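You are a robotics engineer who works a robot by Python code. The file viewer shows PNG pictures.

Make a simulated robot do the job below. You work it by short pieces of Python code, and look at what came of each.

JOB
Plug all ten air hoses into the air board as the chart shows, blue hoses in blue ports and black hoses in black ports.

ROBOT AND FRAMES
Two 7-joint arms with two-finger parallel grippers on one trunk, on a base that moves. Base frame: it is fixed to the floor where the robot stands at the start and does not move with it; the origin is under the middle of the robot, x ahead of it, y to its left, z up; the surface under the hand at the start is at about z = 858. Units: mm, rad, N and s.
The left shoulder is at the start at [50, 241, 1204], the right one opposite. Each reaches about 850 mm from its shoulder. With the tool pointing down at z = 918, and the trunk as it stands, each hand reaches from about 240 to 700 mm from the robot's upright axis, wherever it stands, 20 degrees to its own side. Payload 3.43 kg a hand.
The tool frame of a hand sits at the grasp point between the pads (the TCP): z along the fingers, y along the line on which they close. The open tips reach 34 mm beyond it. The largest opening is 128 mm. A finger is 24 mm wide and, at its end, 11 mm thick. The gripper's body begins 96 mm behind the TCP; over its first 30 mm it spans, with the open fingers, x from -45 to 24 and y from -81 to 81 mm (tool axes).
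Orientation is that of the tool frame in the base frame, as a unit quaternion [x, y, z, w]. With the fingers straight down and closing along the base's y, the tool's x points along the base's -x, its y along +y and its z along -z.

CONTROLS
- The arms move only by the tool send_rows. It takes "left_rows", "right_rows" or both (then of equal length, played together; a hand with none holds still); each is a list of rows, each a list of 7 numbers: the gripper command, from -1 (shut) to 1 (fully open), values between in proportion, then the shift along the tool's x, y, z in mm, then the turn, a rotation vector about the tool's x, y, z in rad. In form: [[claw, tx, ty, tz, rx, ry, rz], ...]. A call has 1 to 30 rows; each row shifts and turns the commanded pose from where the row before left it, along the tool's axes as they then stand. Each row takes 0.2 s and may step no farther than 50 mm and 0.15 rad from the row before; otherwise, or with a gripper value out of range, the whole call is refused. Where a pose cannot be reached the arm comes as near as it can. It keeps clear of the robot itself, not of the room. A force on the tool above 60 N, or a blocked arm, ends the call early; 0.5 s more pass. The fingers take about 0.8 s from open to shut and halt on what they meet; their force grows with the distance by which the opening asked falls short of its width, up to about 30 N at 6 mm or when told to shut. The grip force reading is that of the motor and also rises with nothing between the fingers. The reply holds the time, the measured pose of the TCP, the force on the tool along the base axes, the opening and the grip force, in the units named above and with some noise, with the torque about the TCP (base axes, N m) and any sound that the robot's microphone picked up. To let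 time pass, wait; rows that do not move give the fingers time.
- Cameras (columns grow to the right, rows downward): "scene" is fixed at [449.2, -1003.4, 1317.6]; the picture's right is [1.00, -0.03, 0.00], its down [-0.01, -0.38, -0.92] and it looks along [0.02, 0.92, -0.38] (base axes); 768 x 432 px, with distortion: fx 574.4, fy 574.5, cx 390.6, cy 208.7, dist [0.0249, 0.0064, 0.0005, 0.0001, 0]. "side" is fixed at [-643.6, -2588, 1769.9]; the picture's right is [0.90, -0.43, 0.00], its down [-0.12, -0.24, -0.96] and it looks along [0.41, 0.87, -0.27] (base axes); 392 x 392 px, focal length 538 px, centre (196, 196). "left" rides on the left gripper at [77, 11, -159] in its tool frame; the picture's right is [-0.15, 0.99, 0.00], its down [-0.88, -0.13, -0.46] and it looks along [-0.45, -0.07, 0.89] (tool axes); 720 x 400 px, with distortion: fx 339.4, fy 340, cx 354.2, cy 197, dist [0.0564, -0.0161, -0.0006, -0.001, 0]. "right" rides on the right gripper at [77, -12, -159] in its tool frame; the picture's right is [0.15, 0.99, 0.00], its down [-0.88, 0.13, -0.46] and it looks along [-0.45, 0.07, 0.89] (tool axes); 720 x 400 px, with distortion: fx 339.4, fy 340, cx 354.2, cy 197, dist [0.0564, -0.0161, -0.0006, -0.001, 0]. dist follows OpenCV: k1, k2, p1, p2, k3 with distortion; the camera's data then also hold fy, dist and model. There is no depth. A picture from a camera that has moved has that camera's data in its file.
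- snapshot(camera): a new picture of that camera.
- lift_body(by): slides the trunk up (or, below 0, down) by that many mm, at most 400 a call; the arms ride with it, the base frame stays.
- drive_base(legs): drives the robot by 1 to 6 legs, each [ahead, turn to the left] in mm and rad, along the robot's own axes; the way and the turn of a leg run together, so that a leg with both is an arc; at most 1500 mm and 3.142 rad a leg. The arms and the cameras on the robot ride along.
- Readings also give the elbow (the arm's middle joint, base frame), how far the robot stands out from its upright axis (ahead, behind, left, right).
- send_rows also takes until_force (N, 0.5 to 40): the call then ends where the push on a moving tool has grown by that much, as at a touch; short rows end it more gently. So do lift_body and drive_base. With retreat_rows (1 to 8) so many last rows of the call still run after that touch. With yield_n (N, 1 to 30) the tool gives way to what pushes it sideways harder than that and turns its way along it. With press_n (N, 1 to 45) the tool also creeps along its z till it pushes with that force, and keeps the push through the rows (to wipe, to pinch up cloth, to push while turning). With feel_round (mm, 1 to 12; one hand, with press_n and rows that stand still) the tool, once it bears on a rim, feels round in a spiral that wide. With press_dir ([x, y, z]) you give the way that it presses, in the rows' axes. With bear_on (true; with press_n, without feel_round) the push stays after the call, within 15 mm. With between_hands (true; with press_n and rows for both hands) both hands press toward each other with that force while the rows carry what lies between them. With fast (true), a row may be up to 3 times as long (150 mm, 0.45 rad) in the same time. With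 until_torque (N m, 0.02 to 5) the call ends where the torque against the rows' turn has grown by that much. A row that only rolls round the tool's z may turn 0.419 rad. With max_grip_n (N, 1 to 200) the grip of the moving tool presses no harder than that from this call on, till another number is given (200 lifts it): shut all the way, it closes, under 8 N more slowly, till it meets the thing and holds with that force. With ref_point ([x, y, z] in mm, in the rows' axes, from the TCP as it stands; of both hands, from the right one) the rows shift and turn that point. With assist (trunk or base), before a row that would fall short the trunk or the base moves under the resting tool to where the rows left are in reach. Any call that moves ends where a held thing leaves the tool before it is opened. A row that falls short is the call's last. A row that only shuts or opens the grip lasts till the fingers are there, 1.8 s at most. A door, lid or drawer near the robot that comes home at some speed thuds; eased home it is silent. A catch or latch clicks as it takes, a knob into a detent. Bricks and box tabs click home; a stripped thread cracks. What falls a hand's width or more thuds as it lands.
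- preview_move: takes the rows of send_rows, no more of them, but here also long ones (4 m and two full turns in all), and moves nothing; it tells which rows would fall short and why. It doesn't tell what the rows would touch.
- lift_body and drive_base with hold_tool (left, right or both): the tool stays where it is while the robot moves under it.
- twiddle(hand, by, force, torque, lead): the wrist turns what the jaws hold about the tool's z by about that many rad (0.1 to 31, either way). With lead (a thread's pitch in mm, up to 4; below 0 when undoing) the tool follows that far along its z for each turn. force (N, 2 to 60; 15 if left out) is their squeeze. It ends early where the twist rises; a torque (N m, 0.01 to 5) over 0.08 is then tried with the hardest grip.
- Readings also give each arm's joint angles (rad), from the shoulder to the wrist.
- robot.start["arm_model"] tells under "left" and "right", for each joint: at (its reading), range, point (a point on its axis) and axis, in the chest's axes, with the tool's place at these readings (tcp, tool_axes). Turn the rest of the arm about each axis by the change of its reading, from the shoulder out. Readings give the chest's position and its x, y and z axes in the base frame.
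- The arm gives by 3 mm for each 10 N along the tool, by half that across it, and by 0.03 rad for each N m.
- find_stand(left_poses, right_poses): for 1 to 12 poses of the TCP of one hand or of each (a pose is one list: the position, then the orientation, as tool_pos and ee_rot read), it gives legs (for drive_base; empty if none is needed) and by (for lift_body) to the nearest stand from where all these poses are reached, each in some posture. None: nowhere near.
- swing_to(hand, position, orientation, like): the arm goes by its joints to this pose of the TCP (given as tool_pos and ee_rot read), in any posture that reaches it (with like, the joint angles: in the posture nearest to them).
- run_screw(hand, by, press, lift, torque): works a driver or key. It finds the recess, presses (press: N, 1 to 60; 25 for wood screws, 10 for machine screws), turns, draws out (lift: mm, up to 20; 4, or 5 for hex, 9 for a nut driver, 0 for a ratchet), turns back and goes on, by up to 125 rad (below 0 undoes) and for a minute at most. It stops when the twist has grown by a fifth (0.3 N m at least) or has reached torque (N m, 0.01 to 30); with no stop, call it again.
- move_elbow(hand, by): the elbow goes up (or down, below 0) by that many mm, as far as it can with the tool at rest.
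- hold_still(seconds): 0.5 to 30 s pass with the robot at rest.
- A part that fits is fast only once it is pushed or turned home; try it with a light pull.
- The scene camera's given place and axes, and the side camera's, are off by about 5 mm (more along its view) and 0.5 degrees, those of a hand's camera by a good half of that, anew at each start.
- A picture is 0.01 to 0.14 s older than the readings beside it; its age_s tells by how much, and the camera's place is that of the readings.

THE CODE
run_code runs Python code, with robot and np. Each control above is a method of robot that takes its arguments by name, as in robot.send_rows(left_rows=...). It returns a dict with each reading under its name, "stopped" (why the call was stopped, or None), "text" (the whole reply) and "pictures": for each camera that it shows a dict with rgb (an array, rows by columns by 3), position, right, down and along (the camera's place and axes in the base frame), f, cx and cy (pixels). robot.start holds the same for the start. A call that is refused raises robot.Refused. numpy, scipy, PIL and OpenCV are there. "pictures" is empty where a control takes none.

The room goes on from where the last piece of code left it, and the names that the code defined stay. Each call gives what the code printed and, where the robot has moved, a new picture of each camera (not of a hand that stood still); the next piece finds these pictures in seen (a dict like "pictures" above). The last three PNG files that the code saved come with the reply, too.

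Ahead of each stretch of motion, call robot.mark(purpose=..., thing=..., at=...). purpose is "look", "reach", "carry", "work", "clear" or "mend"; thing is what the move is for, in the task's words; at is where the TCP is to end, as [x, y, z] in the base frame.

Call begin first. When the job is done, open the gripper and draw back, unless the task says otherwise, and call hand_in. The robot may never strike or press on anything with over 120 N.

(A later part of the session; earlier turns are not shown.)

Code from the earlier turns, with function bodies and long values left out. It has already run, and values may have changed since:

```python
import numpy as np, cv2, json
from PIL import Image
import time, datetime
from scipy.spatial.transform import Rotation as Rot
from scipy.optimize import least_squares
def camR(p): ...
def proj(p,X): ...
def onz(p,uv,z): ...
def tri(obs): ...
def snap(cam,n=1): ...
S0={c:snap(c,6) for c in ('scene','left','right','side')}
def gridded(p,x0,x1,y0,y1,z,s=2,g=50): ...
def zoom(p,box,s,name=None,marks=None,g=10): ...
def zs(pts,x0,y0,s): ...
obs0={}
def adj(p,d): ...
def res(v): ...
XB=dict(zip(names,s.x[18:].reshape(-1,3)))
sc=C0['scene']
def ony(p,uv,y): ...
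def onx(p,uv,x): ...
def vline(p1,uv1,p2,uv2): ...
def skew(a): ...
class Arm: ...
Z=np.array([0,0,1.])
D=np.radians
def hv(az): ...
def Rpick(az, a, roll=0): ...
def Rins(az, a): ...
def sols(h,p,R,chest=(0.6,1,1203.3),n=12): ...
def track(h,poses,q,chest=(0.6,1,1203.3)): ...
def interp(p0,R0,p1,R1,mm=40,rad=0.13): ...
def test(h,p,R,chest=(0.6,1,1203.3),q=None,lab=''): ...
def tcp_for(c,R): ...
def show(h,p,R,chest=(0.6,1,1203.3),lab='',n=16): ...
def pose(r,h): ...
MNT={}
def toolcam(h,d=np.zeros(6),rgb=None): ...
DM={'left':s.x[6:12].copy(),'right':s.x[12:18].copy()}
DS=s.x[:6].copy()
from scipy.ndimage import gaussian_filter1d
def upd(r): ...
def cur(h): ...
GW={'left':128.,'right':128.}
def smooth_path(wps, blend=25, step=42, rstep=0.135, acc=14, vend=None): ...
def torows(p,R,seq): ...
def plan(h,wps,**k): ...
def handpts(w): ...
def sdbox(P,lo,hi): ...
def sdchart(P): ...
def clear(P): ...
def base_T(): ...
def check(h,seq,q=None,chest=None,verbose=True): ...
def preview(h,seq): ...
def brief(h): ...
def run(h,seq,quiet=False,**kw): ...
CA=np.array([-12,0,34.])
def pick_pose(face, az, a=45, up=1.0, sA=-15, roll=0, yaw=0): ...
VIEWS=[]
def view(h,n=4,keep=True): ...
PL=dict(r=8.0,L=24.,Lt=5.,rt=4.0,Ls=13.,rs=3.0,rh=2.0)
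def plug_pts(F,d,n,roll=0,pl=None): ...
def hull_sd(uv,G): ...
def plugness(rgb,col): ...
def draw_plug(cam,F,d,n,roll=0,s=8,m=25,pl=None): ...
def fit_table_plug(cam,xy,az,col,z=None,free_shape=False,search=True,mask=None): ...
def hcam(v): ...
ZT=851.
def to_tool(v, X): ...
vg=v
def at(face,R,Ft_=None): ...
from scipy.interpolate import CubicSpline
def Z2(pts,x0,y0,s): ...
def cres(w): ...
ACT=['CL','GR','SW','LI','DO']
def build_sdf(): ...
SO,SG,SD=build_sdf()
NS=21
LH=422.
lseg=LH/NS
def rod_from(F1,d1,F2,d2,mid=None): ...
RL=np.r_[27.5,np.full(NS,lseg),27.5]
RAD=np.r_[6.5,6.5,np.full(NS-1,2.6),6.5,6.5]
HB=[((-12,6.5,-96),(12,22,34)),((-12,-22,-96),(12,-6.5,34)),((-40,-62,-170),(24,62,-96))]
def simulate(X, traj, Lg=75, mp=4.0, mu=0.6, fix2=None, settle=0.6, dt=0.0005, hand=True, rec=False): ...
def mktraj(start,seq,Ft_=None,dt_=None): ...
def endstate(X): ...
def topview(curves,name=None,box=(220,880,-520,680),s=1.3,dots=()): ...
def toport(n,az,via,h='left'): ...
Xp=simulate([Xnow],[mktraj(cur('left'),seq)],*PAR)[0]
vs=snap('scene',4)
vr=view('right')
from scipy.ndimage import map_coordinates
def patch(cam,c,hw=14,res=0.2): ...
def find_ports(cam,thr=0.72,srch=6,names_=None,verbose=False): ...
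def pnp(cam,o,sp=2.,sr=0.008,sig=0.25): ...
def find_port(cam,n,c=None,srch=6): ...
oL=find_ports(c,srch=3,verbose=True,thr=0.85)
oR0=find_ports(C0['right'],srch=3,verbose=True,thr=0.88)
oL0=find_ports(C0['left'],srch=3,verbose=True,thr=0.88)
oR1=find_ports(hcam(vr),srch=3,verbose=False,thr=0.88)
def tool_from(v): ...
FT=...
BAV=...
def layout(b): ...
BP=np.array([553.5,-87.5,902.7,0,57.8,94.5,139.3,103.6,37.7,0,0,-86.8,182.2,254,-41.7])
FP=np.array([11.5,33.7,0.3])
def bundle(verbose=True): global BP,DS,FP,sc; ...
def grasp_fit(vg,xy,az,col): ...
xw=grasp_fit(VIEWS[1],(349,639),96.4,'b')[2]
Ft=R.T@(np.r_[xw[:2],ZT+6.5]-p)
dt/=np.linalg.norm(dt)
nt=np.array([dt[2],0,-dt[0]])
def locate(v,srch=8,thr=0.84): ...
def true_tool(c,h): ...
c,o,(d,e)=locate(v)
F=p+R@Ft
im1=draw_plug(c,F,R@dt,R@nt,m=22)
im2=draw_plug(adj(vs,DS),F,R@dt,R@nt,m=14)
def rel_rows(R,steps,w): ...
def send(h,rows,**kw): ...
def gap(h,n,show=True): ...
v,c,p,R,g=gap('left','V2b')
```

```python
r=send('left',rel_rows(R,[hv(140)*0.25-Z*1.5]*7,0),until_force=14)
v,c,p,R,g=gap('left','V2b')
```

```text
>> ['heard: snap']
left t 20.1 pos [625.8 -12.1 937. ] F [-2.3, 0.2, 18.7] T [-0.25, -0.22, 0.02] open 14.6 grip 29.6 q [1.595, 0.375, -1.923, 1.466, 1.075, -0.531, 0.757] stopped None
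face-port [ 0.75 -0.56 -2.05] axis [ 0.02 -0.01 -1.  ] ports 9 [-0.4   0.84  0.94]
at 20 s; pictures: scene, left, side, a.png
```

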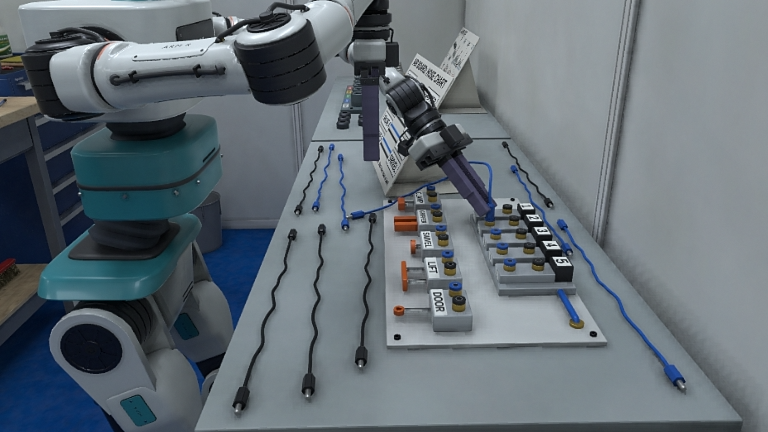

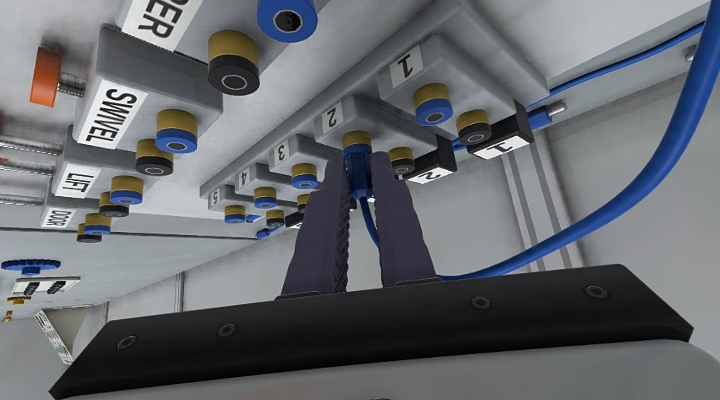

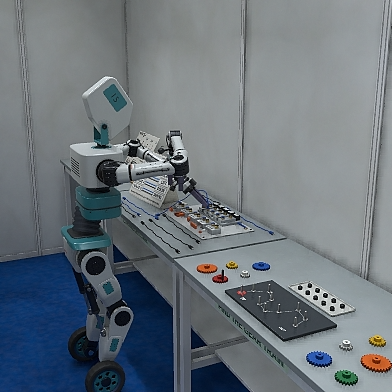

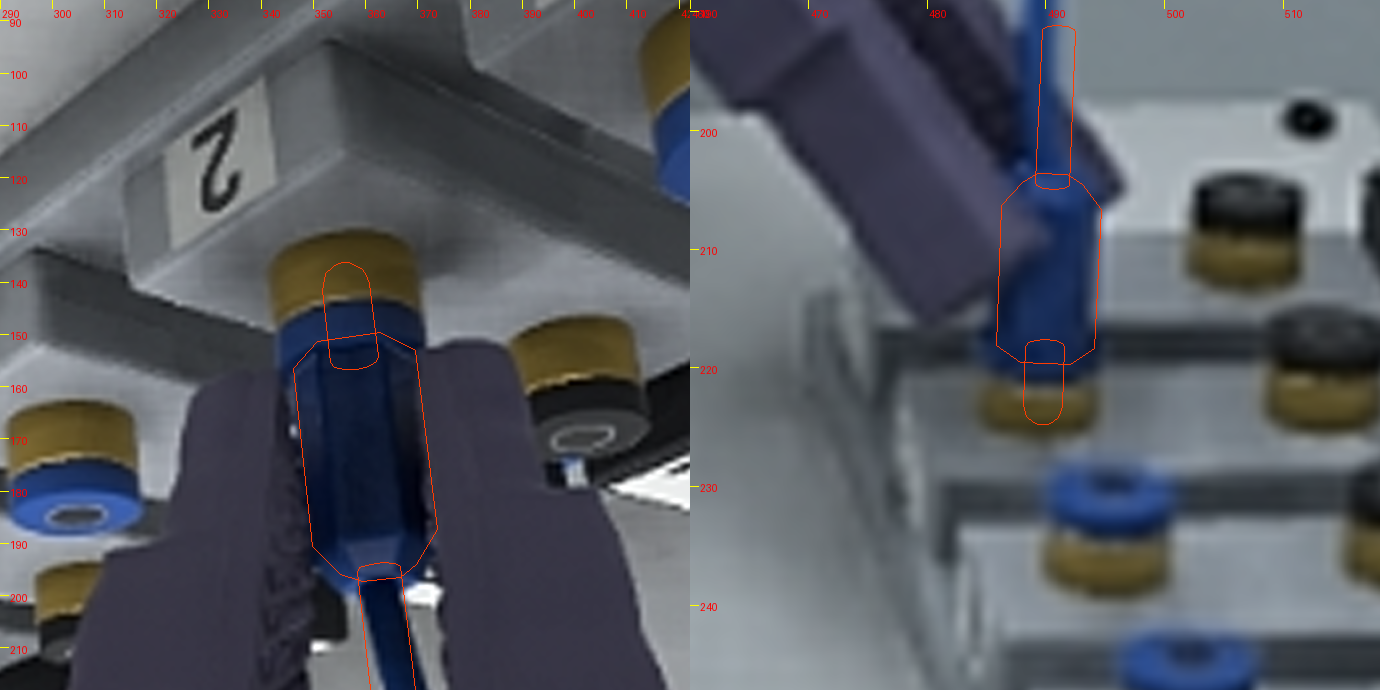

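```python
r=send('left',rel_rows(R,[hv(140)*-0.3+Z*5]*3+[Z*3.5,Z*0,Z*0],0))
v,c,p,R,g=gap('left','V2b')
vr=view('right'); crv=hcam(vr); x,e=fit_table_plug(crv,onz(crv,(516.5,74),857.5)[0][:2],-168,'b',z=ZT+6.5); print(x,e)
draw_plug(crv,np.r_[x[:2],ZT+6.5],hv(x[2]),Z,m=40).save('b.png')
```

```text
left t 21.6 pos [628.4 -13.2 938.3] F [-0.1, -2.4, -9.3] T [0.01, 0.12, -0.01] open 14.6 grip 30.1 q [1.613, 0.361, -1.923, 1.454, 1.148, -0.56, 0.709] stopped None
face-port [ 0.91 -0.68 -1.97] axis [-0.01  0.01 -1.  ] ports 8 [0.18 1.35 0.3 ]
[ 387.03   92.01 -152.79] 0.09995566555551243
at 22 s; pictures: scene, side, a.png, b.png
```

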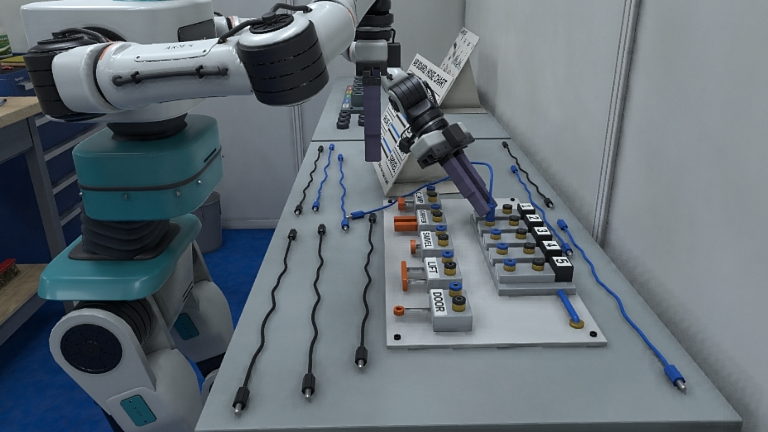

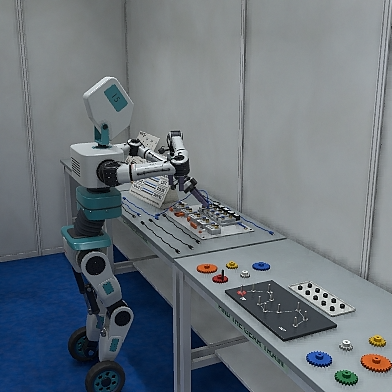

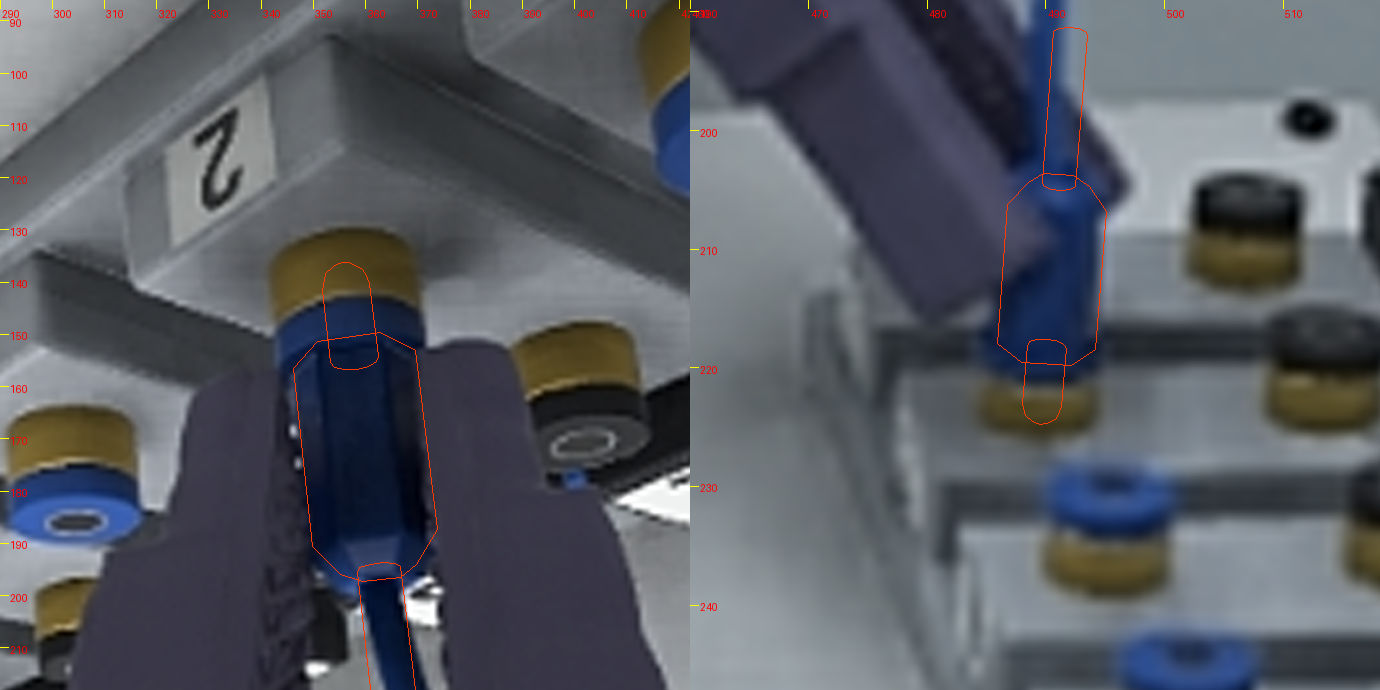

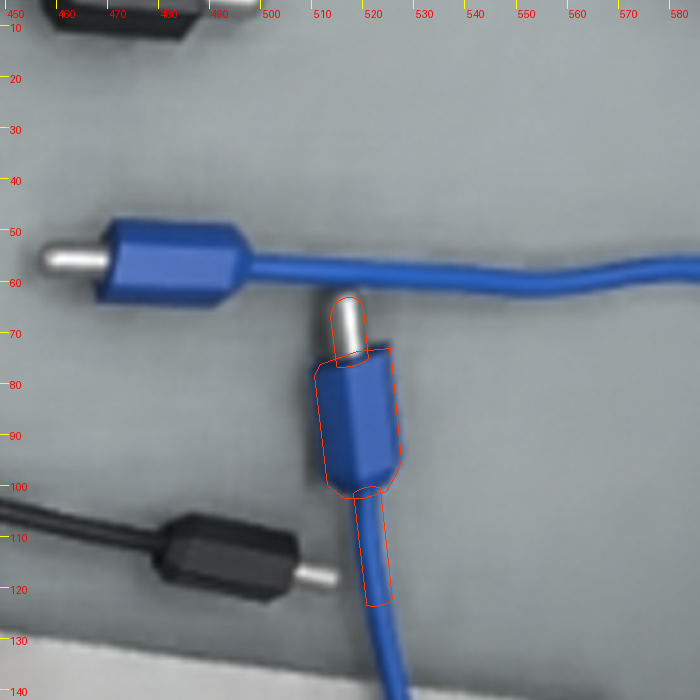

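```python
PL.update(r=7.5,L=23.5,Lt=4,rt=4.4,rh=2.5,Ls=14.)
def simulate(X,traj,Lg=109,mp=5.,mu=0.33,fix2=None,settle=0.6,dt=5e-4,hand=True,rec=False,gj=0.8,release=False,others=None):
    X=np.array(X,float); B=len(X); V=np.zeros_like(X); g=9810.
    m=np.ones((B,NS+3,1)); m[:,[0,1,-2,-1],0]=(np.ones(B)*mp/2)[:,None]+.25
    EI=g*np.ones(B)*np.array(Lg,float)**3/lseg
    kb=(EI/lseg)[:,None,None]*np.r_[2,np.ones(NS-1),2][None,:,None]; mu=(np.ones(B)*mu)[:,None]; kt=EI*gj/LH; Th=np.zeros(B)
    n=max(len(t) for t in traj); traj=[list(t)+[t[-1]]*(n-len(t)+int(settle/0.2)) for t in traj]; n=len(traj[0])
    Fs=np.array([[w[2] for w in t] for t in traj]); Ds=np.array([[w[3] for w in t] for t in traj])
    Ps=np.array([[w[0] for w in t] for t in traj]); Rs=np.array([[w[1] for w in t] for t in traj]); out=[]
    ns=int(0.2/dt); lim=np.array(SD.shape[:3])-1
    if others is not None:
        from scipy.spatial import cKDTree
        OP=np.concatenate([CubicSpline(np.arange(len(o_)),o_)(np.linspace(0,len(o_)-1,200)) for o_ in others]); tree=cKDTree(OP)
    for k in range(n-1):
        om=Rot.from_matrix(Rs[:,k+1]@Rs[:,k].transpose(0,2,1)).as_rotvec()/0.2
        hd=hand and not(release and k>=n-1-int(settle/0.2))
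        for j in range(ns):
            u=(j+1)/ns; F=Fs[:,k]*(1-u)+Fs[:,k+1]*u; d=Ds[:,k]*(1-u)+Ds[:,k+1]*u
            E=X[:,1:]-X[:,:-1]; l=np.sqrt((E*E).sum(-1,keepdims=True)); T=E/l
            dV=V[:,1:]-V[:,:-1]
            fe=T*(6e5*(l-RL[None,:,None])+150*(dV*T).sum(-1,keepdims=True))
            Td=(dV-(dV*T).sum(-1,keepdims=True)*T)/l
            dT=kb*((T[:,1:]-T[:,:-1])+0.002*(Td[:,1:]-Td[:,:-1])); gT=np.zeros_like(T); gT[:,1:]+=dT; gT[:,:-1]-=dT
            fe+=(gT-(gT*T).sum(-1,keepdims=True)*T)/l
            if fix2 is not None:
                a_,b_=T[:,:-1],T[:,1:]; kbn=(a_[...,[1,2,0]]*b_[...,[2,0,1]]-a_[...,[2,0,1]]*b_[...,[1,2,0]])/(1+(a_*b_).sum(-1,keepdims=True))
                ge=np.zeros_like(T); ge[:,1:]+=kbn; ge[:,:-1]+=kbn; ge/=l
                fe+=ge*(kt*Th)[:,None,None]; E0=E
            f=np.zeros_like(X); f[:,:-1]+=fe; f[:,1:]-=fe; f[...,2]-=m[...,0]*g; f-=4*V*m
            if hd and j%2==0:
                p=Ps[:,k]*(1-u)+Ps[:,k+1]*u; R=Rs[:,k]*(1-u)+Rs[:,k+1]*u; Q=np.einsum('bni,bij->bnj',X-p[:,None],R); fq=np.zeros_like(Q)
                for lo,hi in HB:
                    e=Q-np.clip(Q,np.array(lo)+4,np.array(hi)-4); de=np.sqrt((e*e).sum(-1,keepdims=True))+1e-6; fq+=e/de*np.maximum(7.5-de,0)*3e4
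                fq[:,:2]=0; fh=np.einsum('bnj,bij->bni',fq,R)
            if hd: f+=fh
            if others is not None:
                if j%4==0:
                    Y=np.concatenate([X,(X[:,1:]+X[:,:-1])/2],1); de,ii=tree.query(Y.reshape(-1,3),distance_upper_bound=8); ok=de<8; fo=np.zeros((len(de),3))
                    fo[ok]=(Y.reshape(-1,3)[ok]-OP[ii[ok]])/(de[ok,None]+1e-6)*(8-de[ok,None])*2e4; fo=fo.reshape(Y.shape); fo2=fo[:,:NS+3].copy(); fo2[:,1:]+=fo[:,NS+3:]/2; fo2[:,:-1]+=fo[:,NS+3:]/2
                f+=fo2
            idx=np.clip(np.rint((X-SO)/SG).astype(int),0,lim); S=SD[idx[...,0],idx[...,1],idx[...,2]]; nn=S[...,1:]
            pen=RAD-(S[...,0]+((X-SO-idx*SG)*nn).sum(-1)); vn=(V*nn).sum(-1)
            fn=np.maximum((1e5*pen-300*vn)*m[...,0],0)*(pen>0); f+=nn*fn[...,None]
            V+=f/m*dt
            vt=V-(V*nn).sum(-1,keepdims=True)*nn; sp=np.sqrt((vt*vt).sum(-1))+1e-9
            V-=vt*np.minimum(1,mu*fn/m[...,0]*dt/sp)[...,None]
            X+=V*dt; X[:,0]=F; X[:,1]=F-d*27.5; V[:,:2]=((Fs[:,k+1]-Fs[:,k])/0.2)[:,None]
            if fix2 is not None:
                X[:,-1]=fix2; X[:,-2]=fix2+Z*27.5; V[:,-2:]=0
                Th+=(ge*(X[:,1:]-X[:,:-1]-E0)).sum((1,2))-(om*T[:,0]).sum(-1)*dt
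        out.append(X.copy())
    global LASTTH; LASTTH=Th
    return np.array(out) if rec else X
p,R=tool_from(v)
X1=simulate([Xp],[mktraj((p+Z*28,R),[(p+Z*20,R),(p+Z*10,R),(p+Z*2,R)])])[0]; print(endstate(X1))
def blend_end(X,F,d):   # move the free end of a simulated hose to where it was seen
    X=X.copy(); w=np.linspace(0,1,len(X))[:,None]**3; X+=w*((F-d*27.5)-X[-2])*[1,1,0]; X[-1]=F; X[-2]=F-d*27.5; return X
F2=np.r_[x[:2],ZT+6.5]; az2=x[2]%360; X1=blend_end(X1,F2,hv(az2))
def grasp_geom(a,sA=-15,up=1.0):
    d_=np.array([np.cos(D(a)),0,np.sin(D(a))]); n_=np.array([np.sin(D(a)),0,-np.cos(D(a))]); return CA+n_*(6.5-up)-d_*sA,d_
CA=np.array([-FP[0],0,FP[1]])
for a in (35,40,45):
    pp,Rp=pick_pose(F2,az2,a); seq=plan('left',[(p-R[:,2]*60+Z*30,R,28),(pp+Z*130,Rpick(az2-20,10),30),(pp+Z*50,Rp,28),(pp,Rp,26)],blend=50); print(a); qq=check('left',seq)
    Fa,da=grasp_geom(a)
    for azi in (150,180):
        Rg=Rins(azi,a); Rm=Rpick(az2-10,a-45)
        s2=smooth_path([(pp,Rp,0),(pp+Z*45,Rp,0),(at((450,115,965),Rm,Fa),Rm,0),(at(XB['CLb']+[-10,0,55],Rg,Fa),Rg,0),(at(XB['CLb']+Z*25,Rg,Fa),Rg,0),(at(XB['CLb'],Rg,Fa),Rg,0)],blend=40); check('left',s2,qq)
```

```text
(array([382.,  83., 857.]), -149, 0)
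35
left 19 rows; ik worst 0.000 margin 0.40 q [ 1.34  0.52 -1.58  1.37  1.99 -1.56  1.29] {'fing-table': (0, 18), 'fing-board': (29, 18), 'fing-act': (21, 18), 'fing-valves': (7, 0), 'body-act': (36, 18), 'body-chart': (30, 18), 'arm-chart': (3, 18)}
left 19 rows; ik worst 0.000 margin 0.27 q [ 1.14  1.05 -1.54  2.1   0.42 -0.66  1.01] {'fing-table': (8, 0), 'fing-board': (38, 0), 'fing-act': (-5, 18), 'fing-chart': (28, 18), 'body-chart': (33, 18), 'arm-chart': (8, 0)}
left 17 rows; ik worst 0.000 margin 0.27 q [ 1.28  0.72 -1.74  2.14  0.21 -1.4   1.67] {'fing-table': (8, 0), 'fing-board': (38, 0), 'fing-act': (-5, 16), 'body-chart': (34, 0), 'arm-chart': (7, 0)}
40
left 20 rows; ik worst 0.000 margin 0.37 q [ 1.31  0.49 -1.56  1.26  2.04 -1.62  1.22] {'fing-table': (0, 19), 'fing-board': (27, 19), 'fing-act': (15, 19), 'fing-valves': (7, 0), 'body-act': (26, 19), 'body-chart': (9, 19), 'arm-chart': (-4, 19)}
left 19 rows; ik worst 0.000 margin 0.32 q [ 1.2   1.02 -1.54  2.09  0.61 -0.74  0.89] {'fing-table': (8, 0), 'fing-board': (36, 0), 'fing-act': (-4, 18), 'fing-chart': (29, 17), 'body-act': (35, 0), 'body-chart': (13, 0), 'arm-chart': (-4, 0)}
left 17 rows; ik worst 0.000 margin 0.31 q [ 1.35  0.71 -1.74  2.13  0.37 -1.37  1.63] {'fing-table': (8, 0), 'fing-board': (36, 0), 'fing-act': (-4, 16), 'body-act': (34, 0), 'body-chart': (13, 0), 'arm-chart': (-4, 0)}
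45
left 20 rows; ik worst 0.000 margin 0.31 q [ 1.28  0.45 -1.54  1.14  2.09 -1.69  1.15] {'fing-table': (0, 19), 'fing-board': (25, 19), 'fing-act': (8, 19), 'fing-valves': (7, 0), 'body-act': (17, 19), 'body-chart': (-3, 19), 'arm-chart': (-11, 19)}
left 19 rows; ik worst 0.000 margin 0.28 q [ 1.26  0.99 -1.54  2.06  0.78 -0.83  0.8 ] {'fing-table': (8, 0), 'fing-board': (34, 0), 'fing-act': (-3, 18), 'fing-chart': (31, 18), 'body-act': (25, 0), 'body-chart': (-3, 0), 'arm-chart': (-10, 0)}
left 17 rows; ik worst 0.000 margin 0.28 q [ 1.41  0.71 -1.73  2.1   0.53 -1.35  1.58] {'fing-table': (8, 0), 'fing-board': (34, 0), 'fing-act': (-3, 16), 'body-act': (25, 0), 'body-chart': (-3, 0), 'arm-chart': (-10, 0)}
at 22 s; pictures: none, as the robot has not moved
```

```python
a=35; pp,Rp=pick_pose(F2,az2,a,sA=-18,yaw=-8)
Fa,da=grasp_geom(a,-18); trs=[];labs=[]
for azi,via in ((150,(450,115,965)),(180,(450,115,965)),(200,(450,115,965)),(150,(450,40,965)),(180,(450,40,965)),(180,(460,110,1040))):
    Rg=Rins(azi,a); Rm=Rpick((az2-8+azi)/2,a-45)
    s2=smooth_path([(pp,Rp,0),(pp+Z*45,Rp,0),(at(via,Rm,Fa),Rm,0),(at(XB['CLb']+[-10,0,55],Rg,Fa),Rg,0),(at(XB['CLb']+Z*25,Rg,Fa),Rg,0),(at(XB['CLb'],Rg,Fa),Rg,0)],blend=40)
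    trs.append(mktraj((pp,Rp),s2,Fa,da))
t0=time.time(); Xs=simulate([X1[::-1]]*len(trs),trs,fix2=XB['V2b'],release=True,settle=1.6); print(time.time()-t0,np.degrees(LASTTH))
for X in Xs: print(X[:,2].max().round(),X[12].round())
topview(Xs,'a.png',box=(350,850,-300,350),s=2)
```

```text
3.0481629371643066 [ 31.32   2.08 -17.41  31.32   2.08   2.08]
1088.0 [ 605.   46. 1088.]
1088.0 [ 605.   46. 1088.]
1088.0 [ 605.   46. 1088.]
1088.0 [ 605.   46. 1088.]
1088.0 [ 605.   46. 1088.]
1088.0 [ 605.   46. 1088.]
at 22 s; pictures: a.png
```

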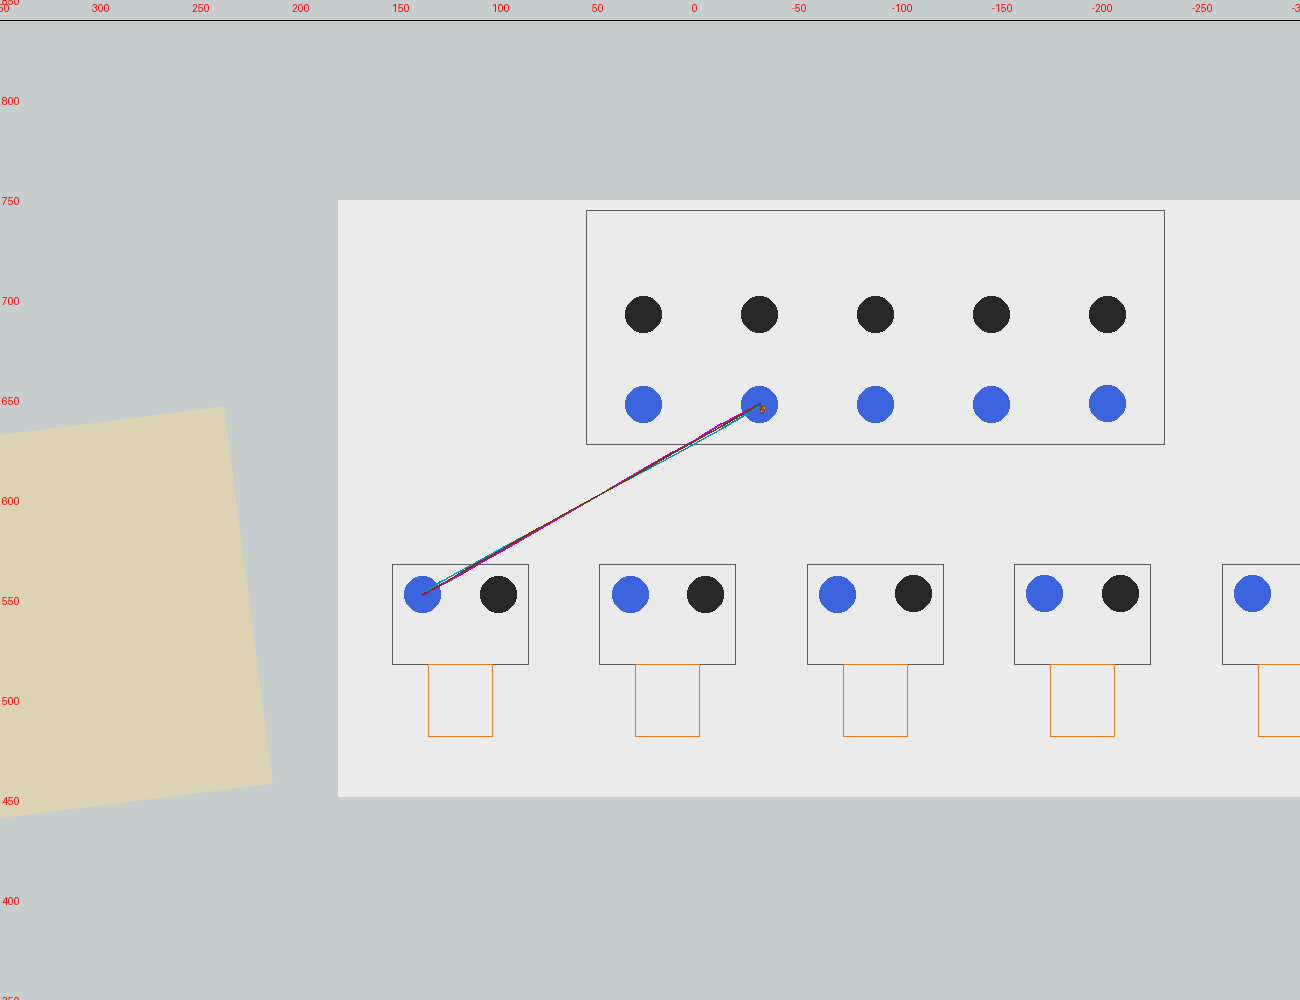

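```python
def run(h,seq,quiet=False,start=None,**kw):
    rows=torows(*(start or cur(h)),seq)
    for i in range(0,len(rows),30):
        r=upd(robot.send_rows(**{h+'_rows':rows[i:i+30]},**kw)); GW[h]=seq[min(i+29,len(seq)-1)][2]
        known=('time','left_','right_','trunk travel','robot x','stands out','chest ','left joints allow','right joints allow')
        extra=[l for l in r['text'].split('\n') if not l.startswith(known)]
        if extra: print('  >>',extra)
        if r['stopped']: break
    p,R=cur(h)
    if not quiet: brief(h); print('   off target',p-seq[-1][0],np.degrees(Rot.from_matrix(R@seq[-1][1].T).as_rotvec()))
    return r
robot.mark(purpose='clear',thing='blue hose, first plug',at=(p-R[:,2]*60+Z*25).tolist())
r=send('left',rel_rows(R,[-Z*4],28))
r=send('left',rel_rows(R,[Z*0],28))
p,R=cur('left')
seq=plan('left',[(p-R[:,2]*70+Z*15,R,28),(np.array([490,95,1010.]),Rpick(175,-5),30),(pp+Z*38,Rp,28)],blend=60); check('left',seq)
robot.mark(purpose='reach',thing='blue hose, second plug',at=pp.tolist())
r=run('left',seq)
v=view('left'); cl=hcam(v); x,e=fit_table_plug(cl,F2[:2],az2,'b',z=ZT+6.5); print(x,e); draw_plug(cl,np.r_[x[:2],ZT+6.5],hv(x[2]),Z,m=50).save('a.png')
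```

```text
left t 22.7 pos [628.4 -12.  938.7] F [0.5, -0.1, -0.7] T [0.02, 0.01, 0.02] open 28.6 grip 0.0 q [1.609, 0.363, -1.922, 1.454, 1.131, -0.557, 0.716] stopped None
left t 23.0 pos [628.1 -12.1 938.3] F [-0.1, -0.4, 1.3] T [0.01, -0.01, 0.03] open 28.6 grip 0.0 q [1.609, 0.363, -1.922, 1.454, 1.131, -0.557, 0.717] stopped None
left 18 rows; ik worst 0.000 margin 0.34 q [ 1.43  0.47 -1.61  1.33  2.05 -1.67  1.2 ] {'fing-table': (38, 17), 'fing-act': (30, 13), 'fing-valves': (7, 0), 'arm-chart': (21, 17)}
left t 26.9 pos [412.5 103.9 922.7] F [0.5, 0.4, -0.2] T [0.0, -0.01, -0.04] open 28.6 grip 0.1 q [1.56, 0.44, -1.859, 1.312, 2.208, -1.539, 1.103] stopped None
   off target [ 0.68  0.6  -1.07] [-0.24  0.25 -0.32]
[384.84  92.18 206.39] 0.08257901742231846
at 27 s; pictures: scene, left, side, a.png
```

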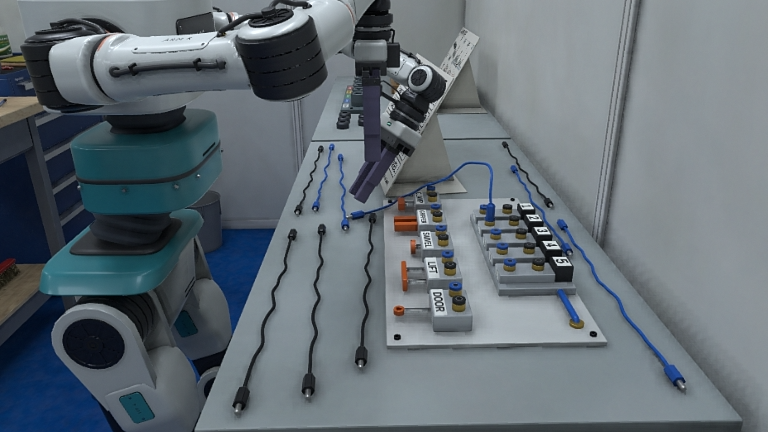

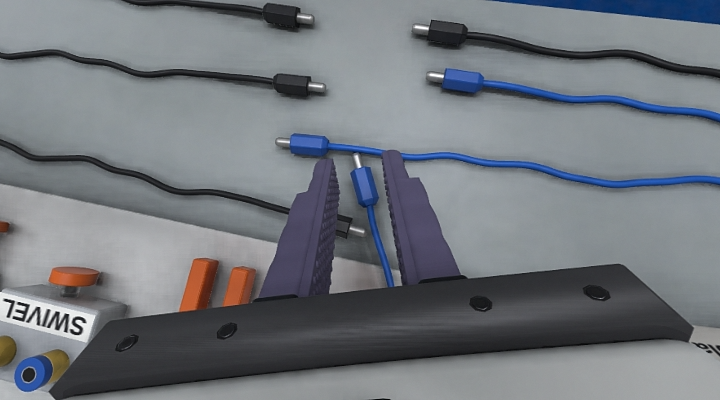

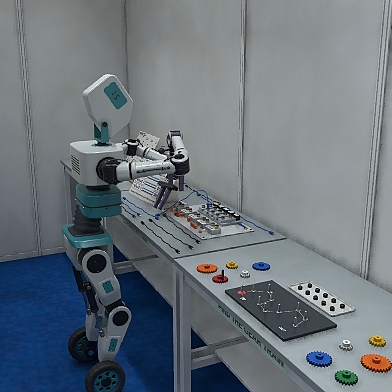

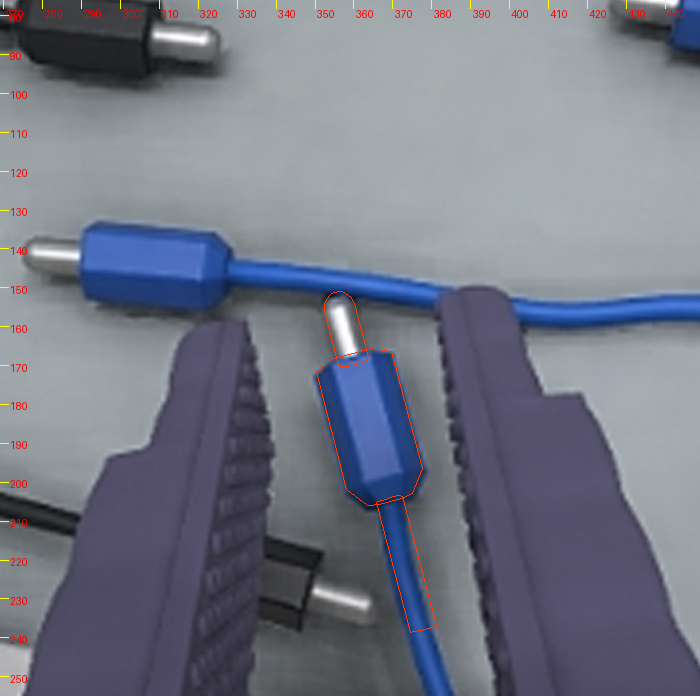

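```python
def descend_grip(h,v,x,a,sA=-17,yaw=0,roll=0,w=27,close=True):
    p0,R0=tool_from(v); pp,Rp=pick_pose(x[:2],x[2],a,up=0,sA=sA,yaw=yaw,roll=roll); H=p0[2]-pp[2]
    n=max(2,int(np.ceil((H-6)/5))); seq=[]
    for i in range(1,n+1):
        u=min(1,i/max(1,n*0.6)); rv=Rot.from_matrix(R0.T@Rp).as_rotvec()
        q=p0*(1-u)+pp*u; q[2]=pp[2]+H-(H-6)*i/n; seq.append((q,R0@Rot.from_rotvec(rv*u).as_matrix(),w))
    seq+=[(pp+Z*z,Rp,w) for z in (3,0.5,-2,-4.5,-7)]
    r=run(h,seq,start=(p0,R0),until_force=2.5,quiet=True); brief(h)
    v1=view(h); p,R=tool_from(v1); print('corner',p+R@CA)
    if close:
        assert abs((p+R@CA)[2]-ZT)<3+abs(roll)*0.45 and r['stopped'],'not on the table'
        r=send(h,[[-1,0,0,0,0,0,0]])
    return v1
def inhand(h,v,col,x,up=0.3,show='a.png'):
    # plug's face in the tool frame, lying on the table between shut pads
    global Ft,dt,nt
    p,R=tool_from(v); zt=R.T@Z; nt=np.array([zt[0],0,zt[2]]); nt/=np.linalg.norm(nt); dt=np.array([-nt[2],0,nt[0]])
    c=toolcam(h,DM[h],v['rgb']); base=CA+nt*(6.5-up); lum=v['rgb'].astype(float)@[.3,.59,.11]
    ss=np.arange(5,32,0.1); prof=0
    for y in (-3.6,-3.2,3.2,3.6):
        uv=proj(c,base+ss[:,None]*dt+nt*6.5+[0,y,0]); prof=prof+map_coordinates(lum,[uv[:,1],uv[:,0]],order=1)/4
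    gp=gaussian_filter1d(prof,4,order=1); s_=ss[gp.argmax()]
    Ft=base+dt*s_; print('sA',-s_.round(1),'Ft',Ft,'dt',dt)
    if show: draw_plug(c,Ft,dt,nt,m=22).save(show)
v1=descend_grip('left',v,x,35,sA=-17.5,yaw=-7)
vg=view('left'); inhand('left',vg,'b',x)
```

```text
>> ["stopped in row 11 (left hand): the force on the tool changed by as much as was asked; the commanded pose now lies on the row's line, as far along as the tool got"]
left t 29.6 pos [407.5 104.  886.2] F [0.6, 1.0, 0.3] T [0.02, 0.01, 0.03] open 26.6 grip 0.0 q [1.491, 0.422, -1.874, 1.29, 2.159, -1.489, 1.093] stopped stopped in row 11 (left hand): the force on the tool changed by as much as was asked; the commanded pose now lies on the row's line, as far along as the tool got
corner [400.23 100.6  851.9 ]
left t 30.3 pos [407.5 104.  886.2] F [-0.5, 0.1, 0.9] T [0.03, -0.04, -0.01] open 14.4 grip 29.8 q [1.491, 0.422, -1.874, 1.29, 2.159, -1.489, 1.094] stopped None
sA -30.7 Ft [17.    0.   45.41] dt [0.82 0.   0.57]
at 30 s; pictures: scene, left, side, a.png
```

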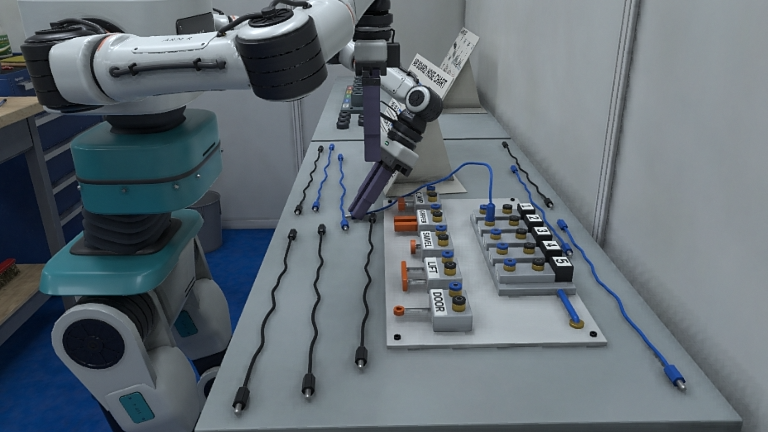

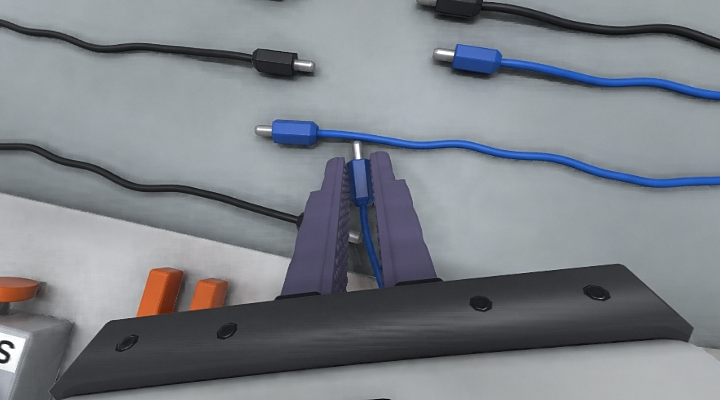

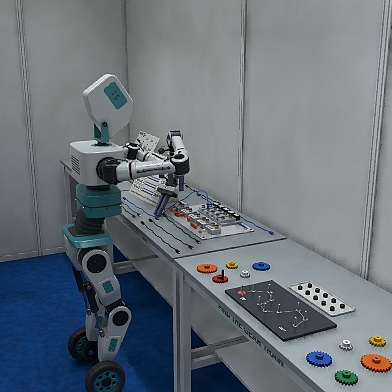

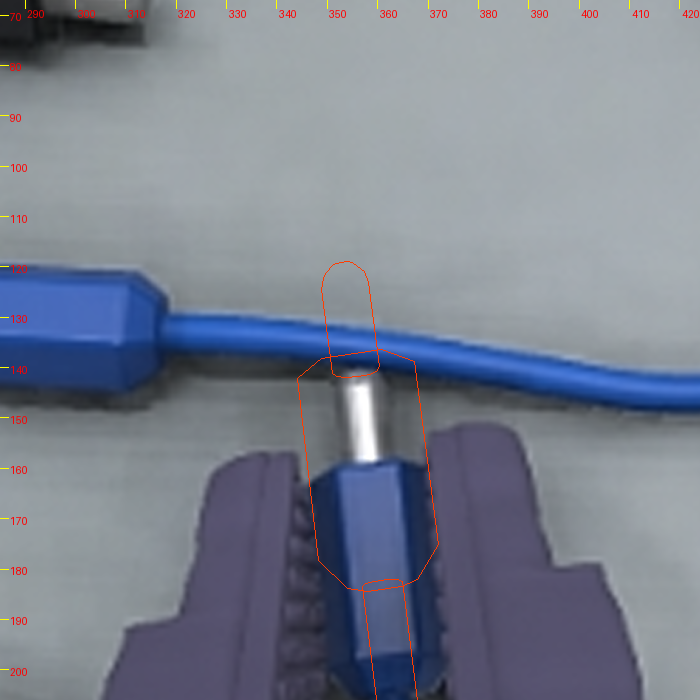

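```python
def inhand(h,v,up=0.3,show='a.png',lo=11,hi=24):
    global Ft,dt,nt
    p,R=tool_from(v); zt=R.T@Z; nt=np.array([zt[0],0,zt[2]]); nt/=np.linalg.norm(nt); dt=np.array([-nt[2],0,nt[0]])
    c=toolcam(h,DM[h],v['rgb']); base=CA+nt*(6.5-up); lum=v['rgb'].astype(float)@[.3,.59,.11]
    ss=np.arange(lo,hi,0.1); prof=0
    for y in (-1.5,-.75,0,.75,1.5):
        uv=proj(c,base+ss[:,None]*dt+nt*6.5+[0,y,0]); prof=prof+map_coordinates(lum,[uv[:,1],uv[:,0]],order=1)/5
    gp=gaussian_filter1d(prof,4,order=1); s_=ss[gp.argmax()]
    Ft=base+dt*s_; print('sA',-s_.round(1),'Ft',Ft,'dt',dt)
    if show: draw_plug(c,Ft,dt,nt,m=22).save(show)
inhand('left',vg,show='b.png')
def Rplug(az):   # tool orientation that holds the plug upright, the hand leaning toward az
    n=hv(az); d=-Z; return np.c_[d,n,np.cross(d,n)]@np.c_[dt,nt,np.cross(dt,nt)].T
p,R=tool_from(vg); Rg=Rplug(178); Rm=Rpick(190,-10)
seq=smooth_path([(p,R,0),(p+Z*45,R,0),(at((455,115,970),Rm),Rm,0),(at(XB['CLb']+[-15,0,55],Rg),Rg,0),(at(XB['CLb']+Z*24,Rg),Rg,0)],blend=40)
check('left',seq); preview('left',seq)
robot.mark(purpose='carry',thing='blue hose, second plug to CLAMP blue port',at=at(XB['CLb'],Rg).tolist())
r=run('left',seq,start=(p,R))
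v,c,p,R,g=gap('left','CLb')
```

```text
sA -17.2 Ft [ 5.91  0.   37.71] dt [0.82 0.   0.57]
left 17 rows; ik worst 0.000 margin 0.27 q [ 1.3   0.75 -1.72  2.17  0.23 -1.37  1.62] {'fing-table': (7, 0), 'fing-board': (39, 0), 'fing-act': (21, 16), 'body-chart': (34, 0), 'arm-chart': (22, 1)}
every row is in reach
left t 34.2 pos [523.5 138.4 951.3] F [-0.8, 0.3, -0.2] T [0.02, 0.02, 0.01] open 14.3 grip 30.5 q [1.684, 0.623, -2.175, 2.166, 0.298, -1.272, 1.977] stopped None
   off target [-1.78 -1.26 -2.05] [-0.33 -0.05  0.15]
face-port [-1.21 -0.55 22.62] axis [-0. -0. -1.] ports 2 [-0.14 -0.64  0.17]
at 34 s; pictures: scene, left, side, b.png, a.png
```

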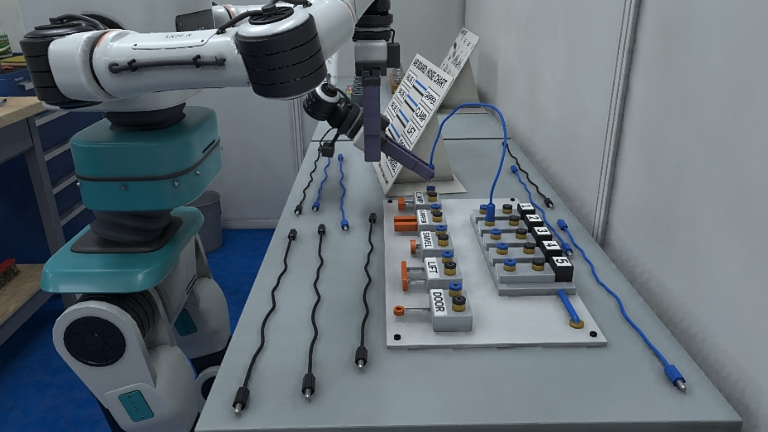

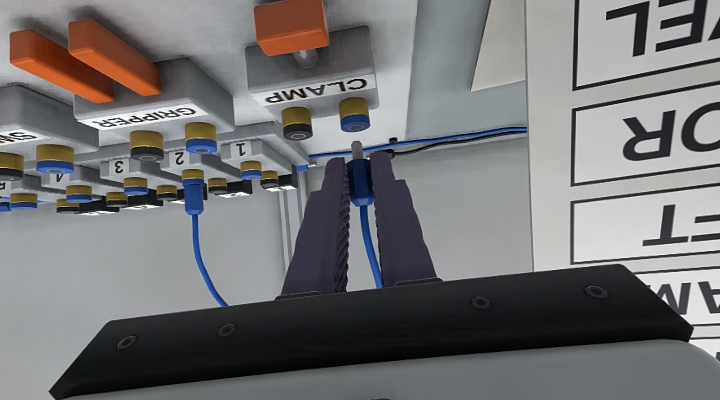

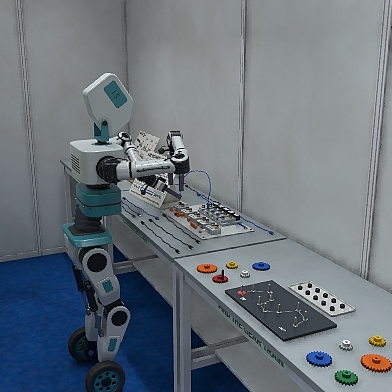

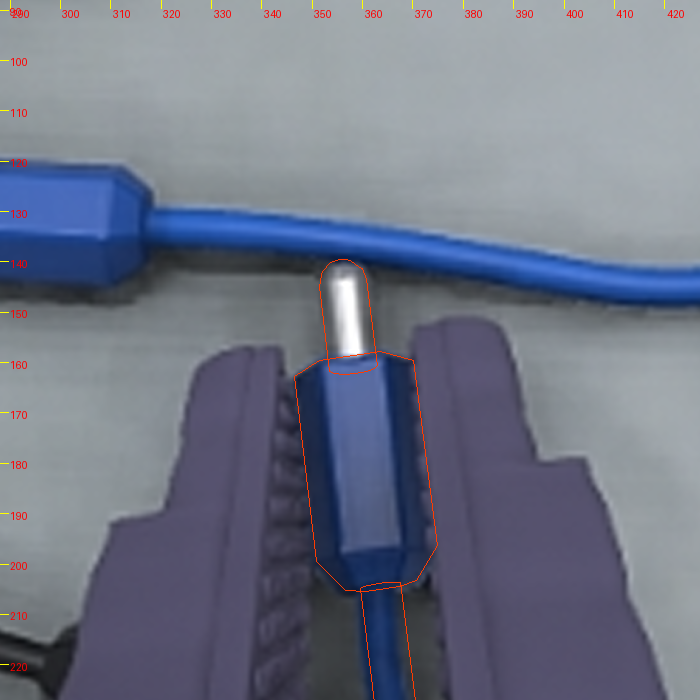

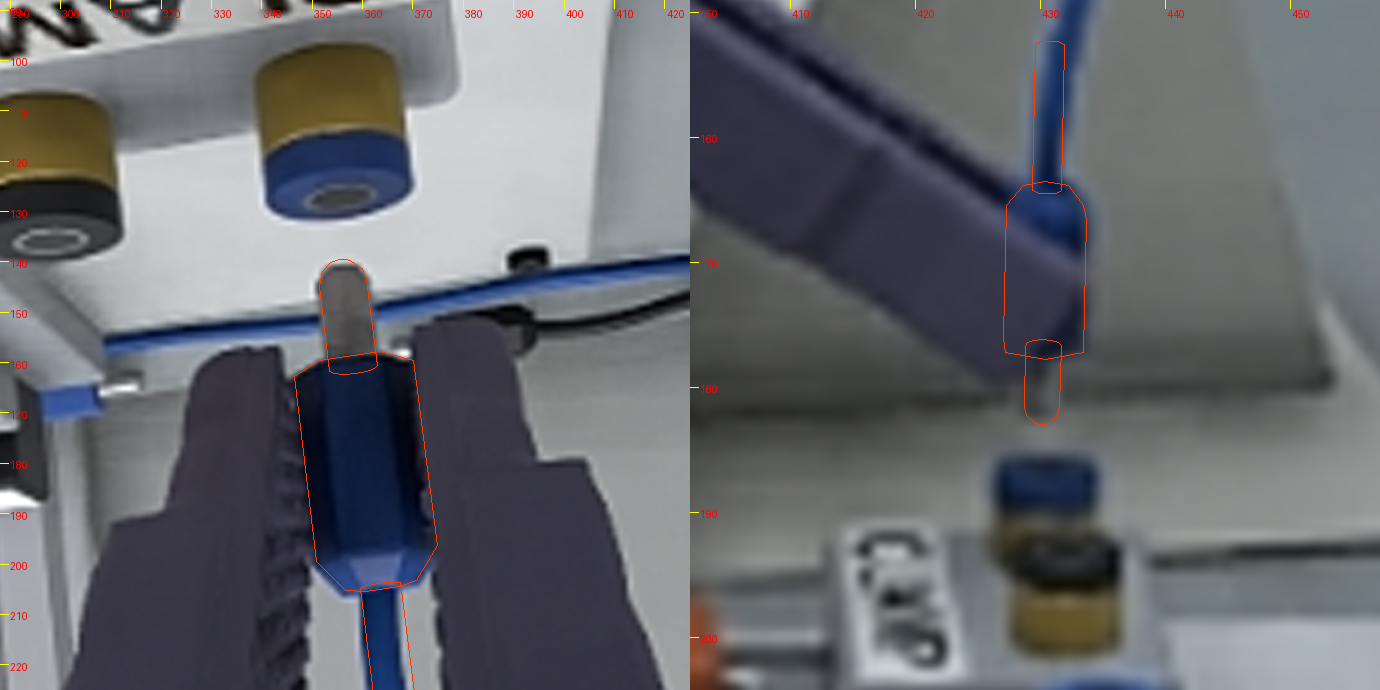

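```python
def push(h,n,g,R,p,what,over=12,F=20):
    lean=R@nt; lean[2]=0
    robot.mark(purpose='work',thing=what,at=(p-g).tolist())
    free=g[2]-13; n0=max(2,int(np.ceil(free/4.5))); steps=[np.r_[-g[:2]/2*(i<2),-free/n0] for i in range(n0)]
    rest=13+1+over; n1=int(np.ceil(rest/3.2)); steps+=[-Z*rest/n1+(lean*0.25 if i>=3 else 0) for i in range(n1)]
    r=send(h,rel_rows(R,steps,0),until_force=F); return r
r=push('left','CLb',g,R,p,'blue hose, second plug into CLAMP blue port')
v,c,p,R,g=gap('left','CLb')
```

```text
>> ["stopped in row 12 (left hand): the force on the tool changed by as much as was asked; the commanded pose now lies on the row's line, as far along as the tool got"]
left t 37.6 pos [523.9 140.6 929.5] F [-2.9, 0.9, 4.1] T [0.02, -0.04, 0.0] open 14.4 grip 30.0 q [1.63, 0.606, -2.197, 2.133, 0.218, -1.283, 2.018] stopped stopped in row 12 (left hand): the force on the tool changed by as much as was asked; the commanded pose now lies on the row's line, as far along as the tool got
face-port [0.94 0.82 1.43] axis [ 0.02 -0.01 -1.  ] ports 0 None
at 38 s; pictures: scene, left, side, a.png
```

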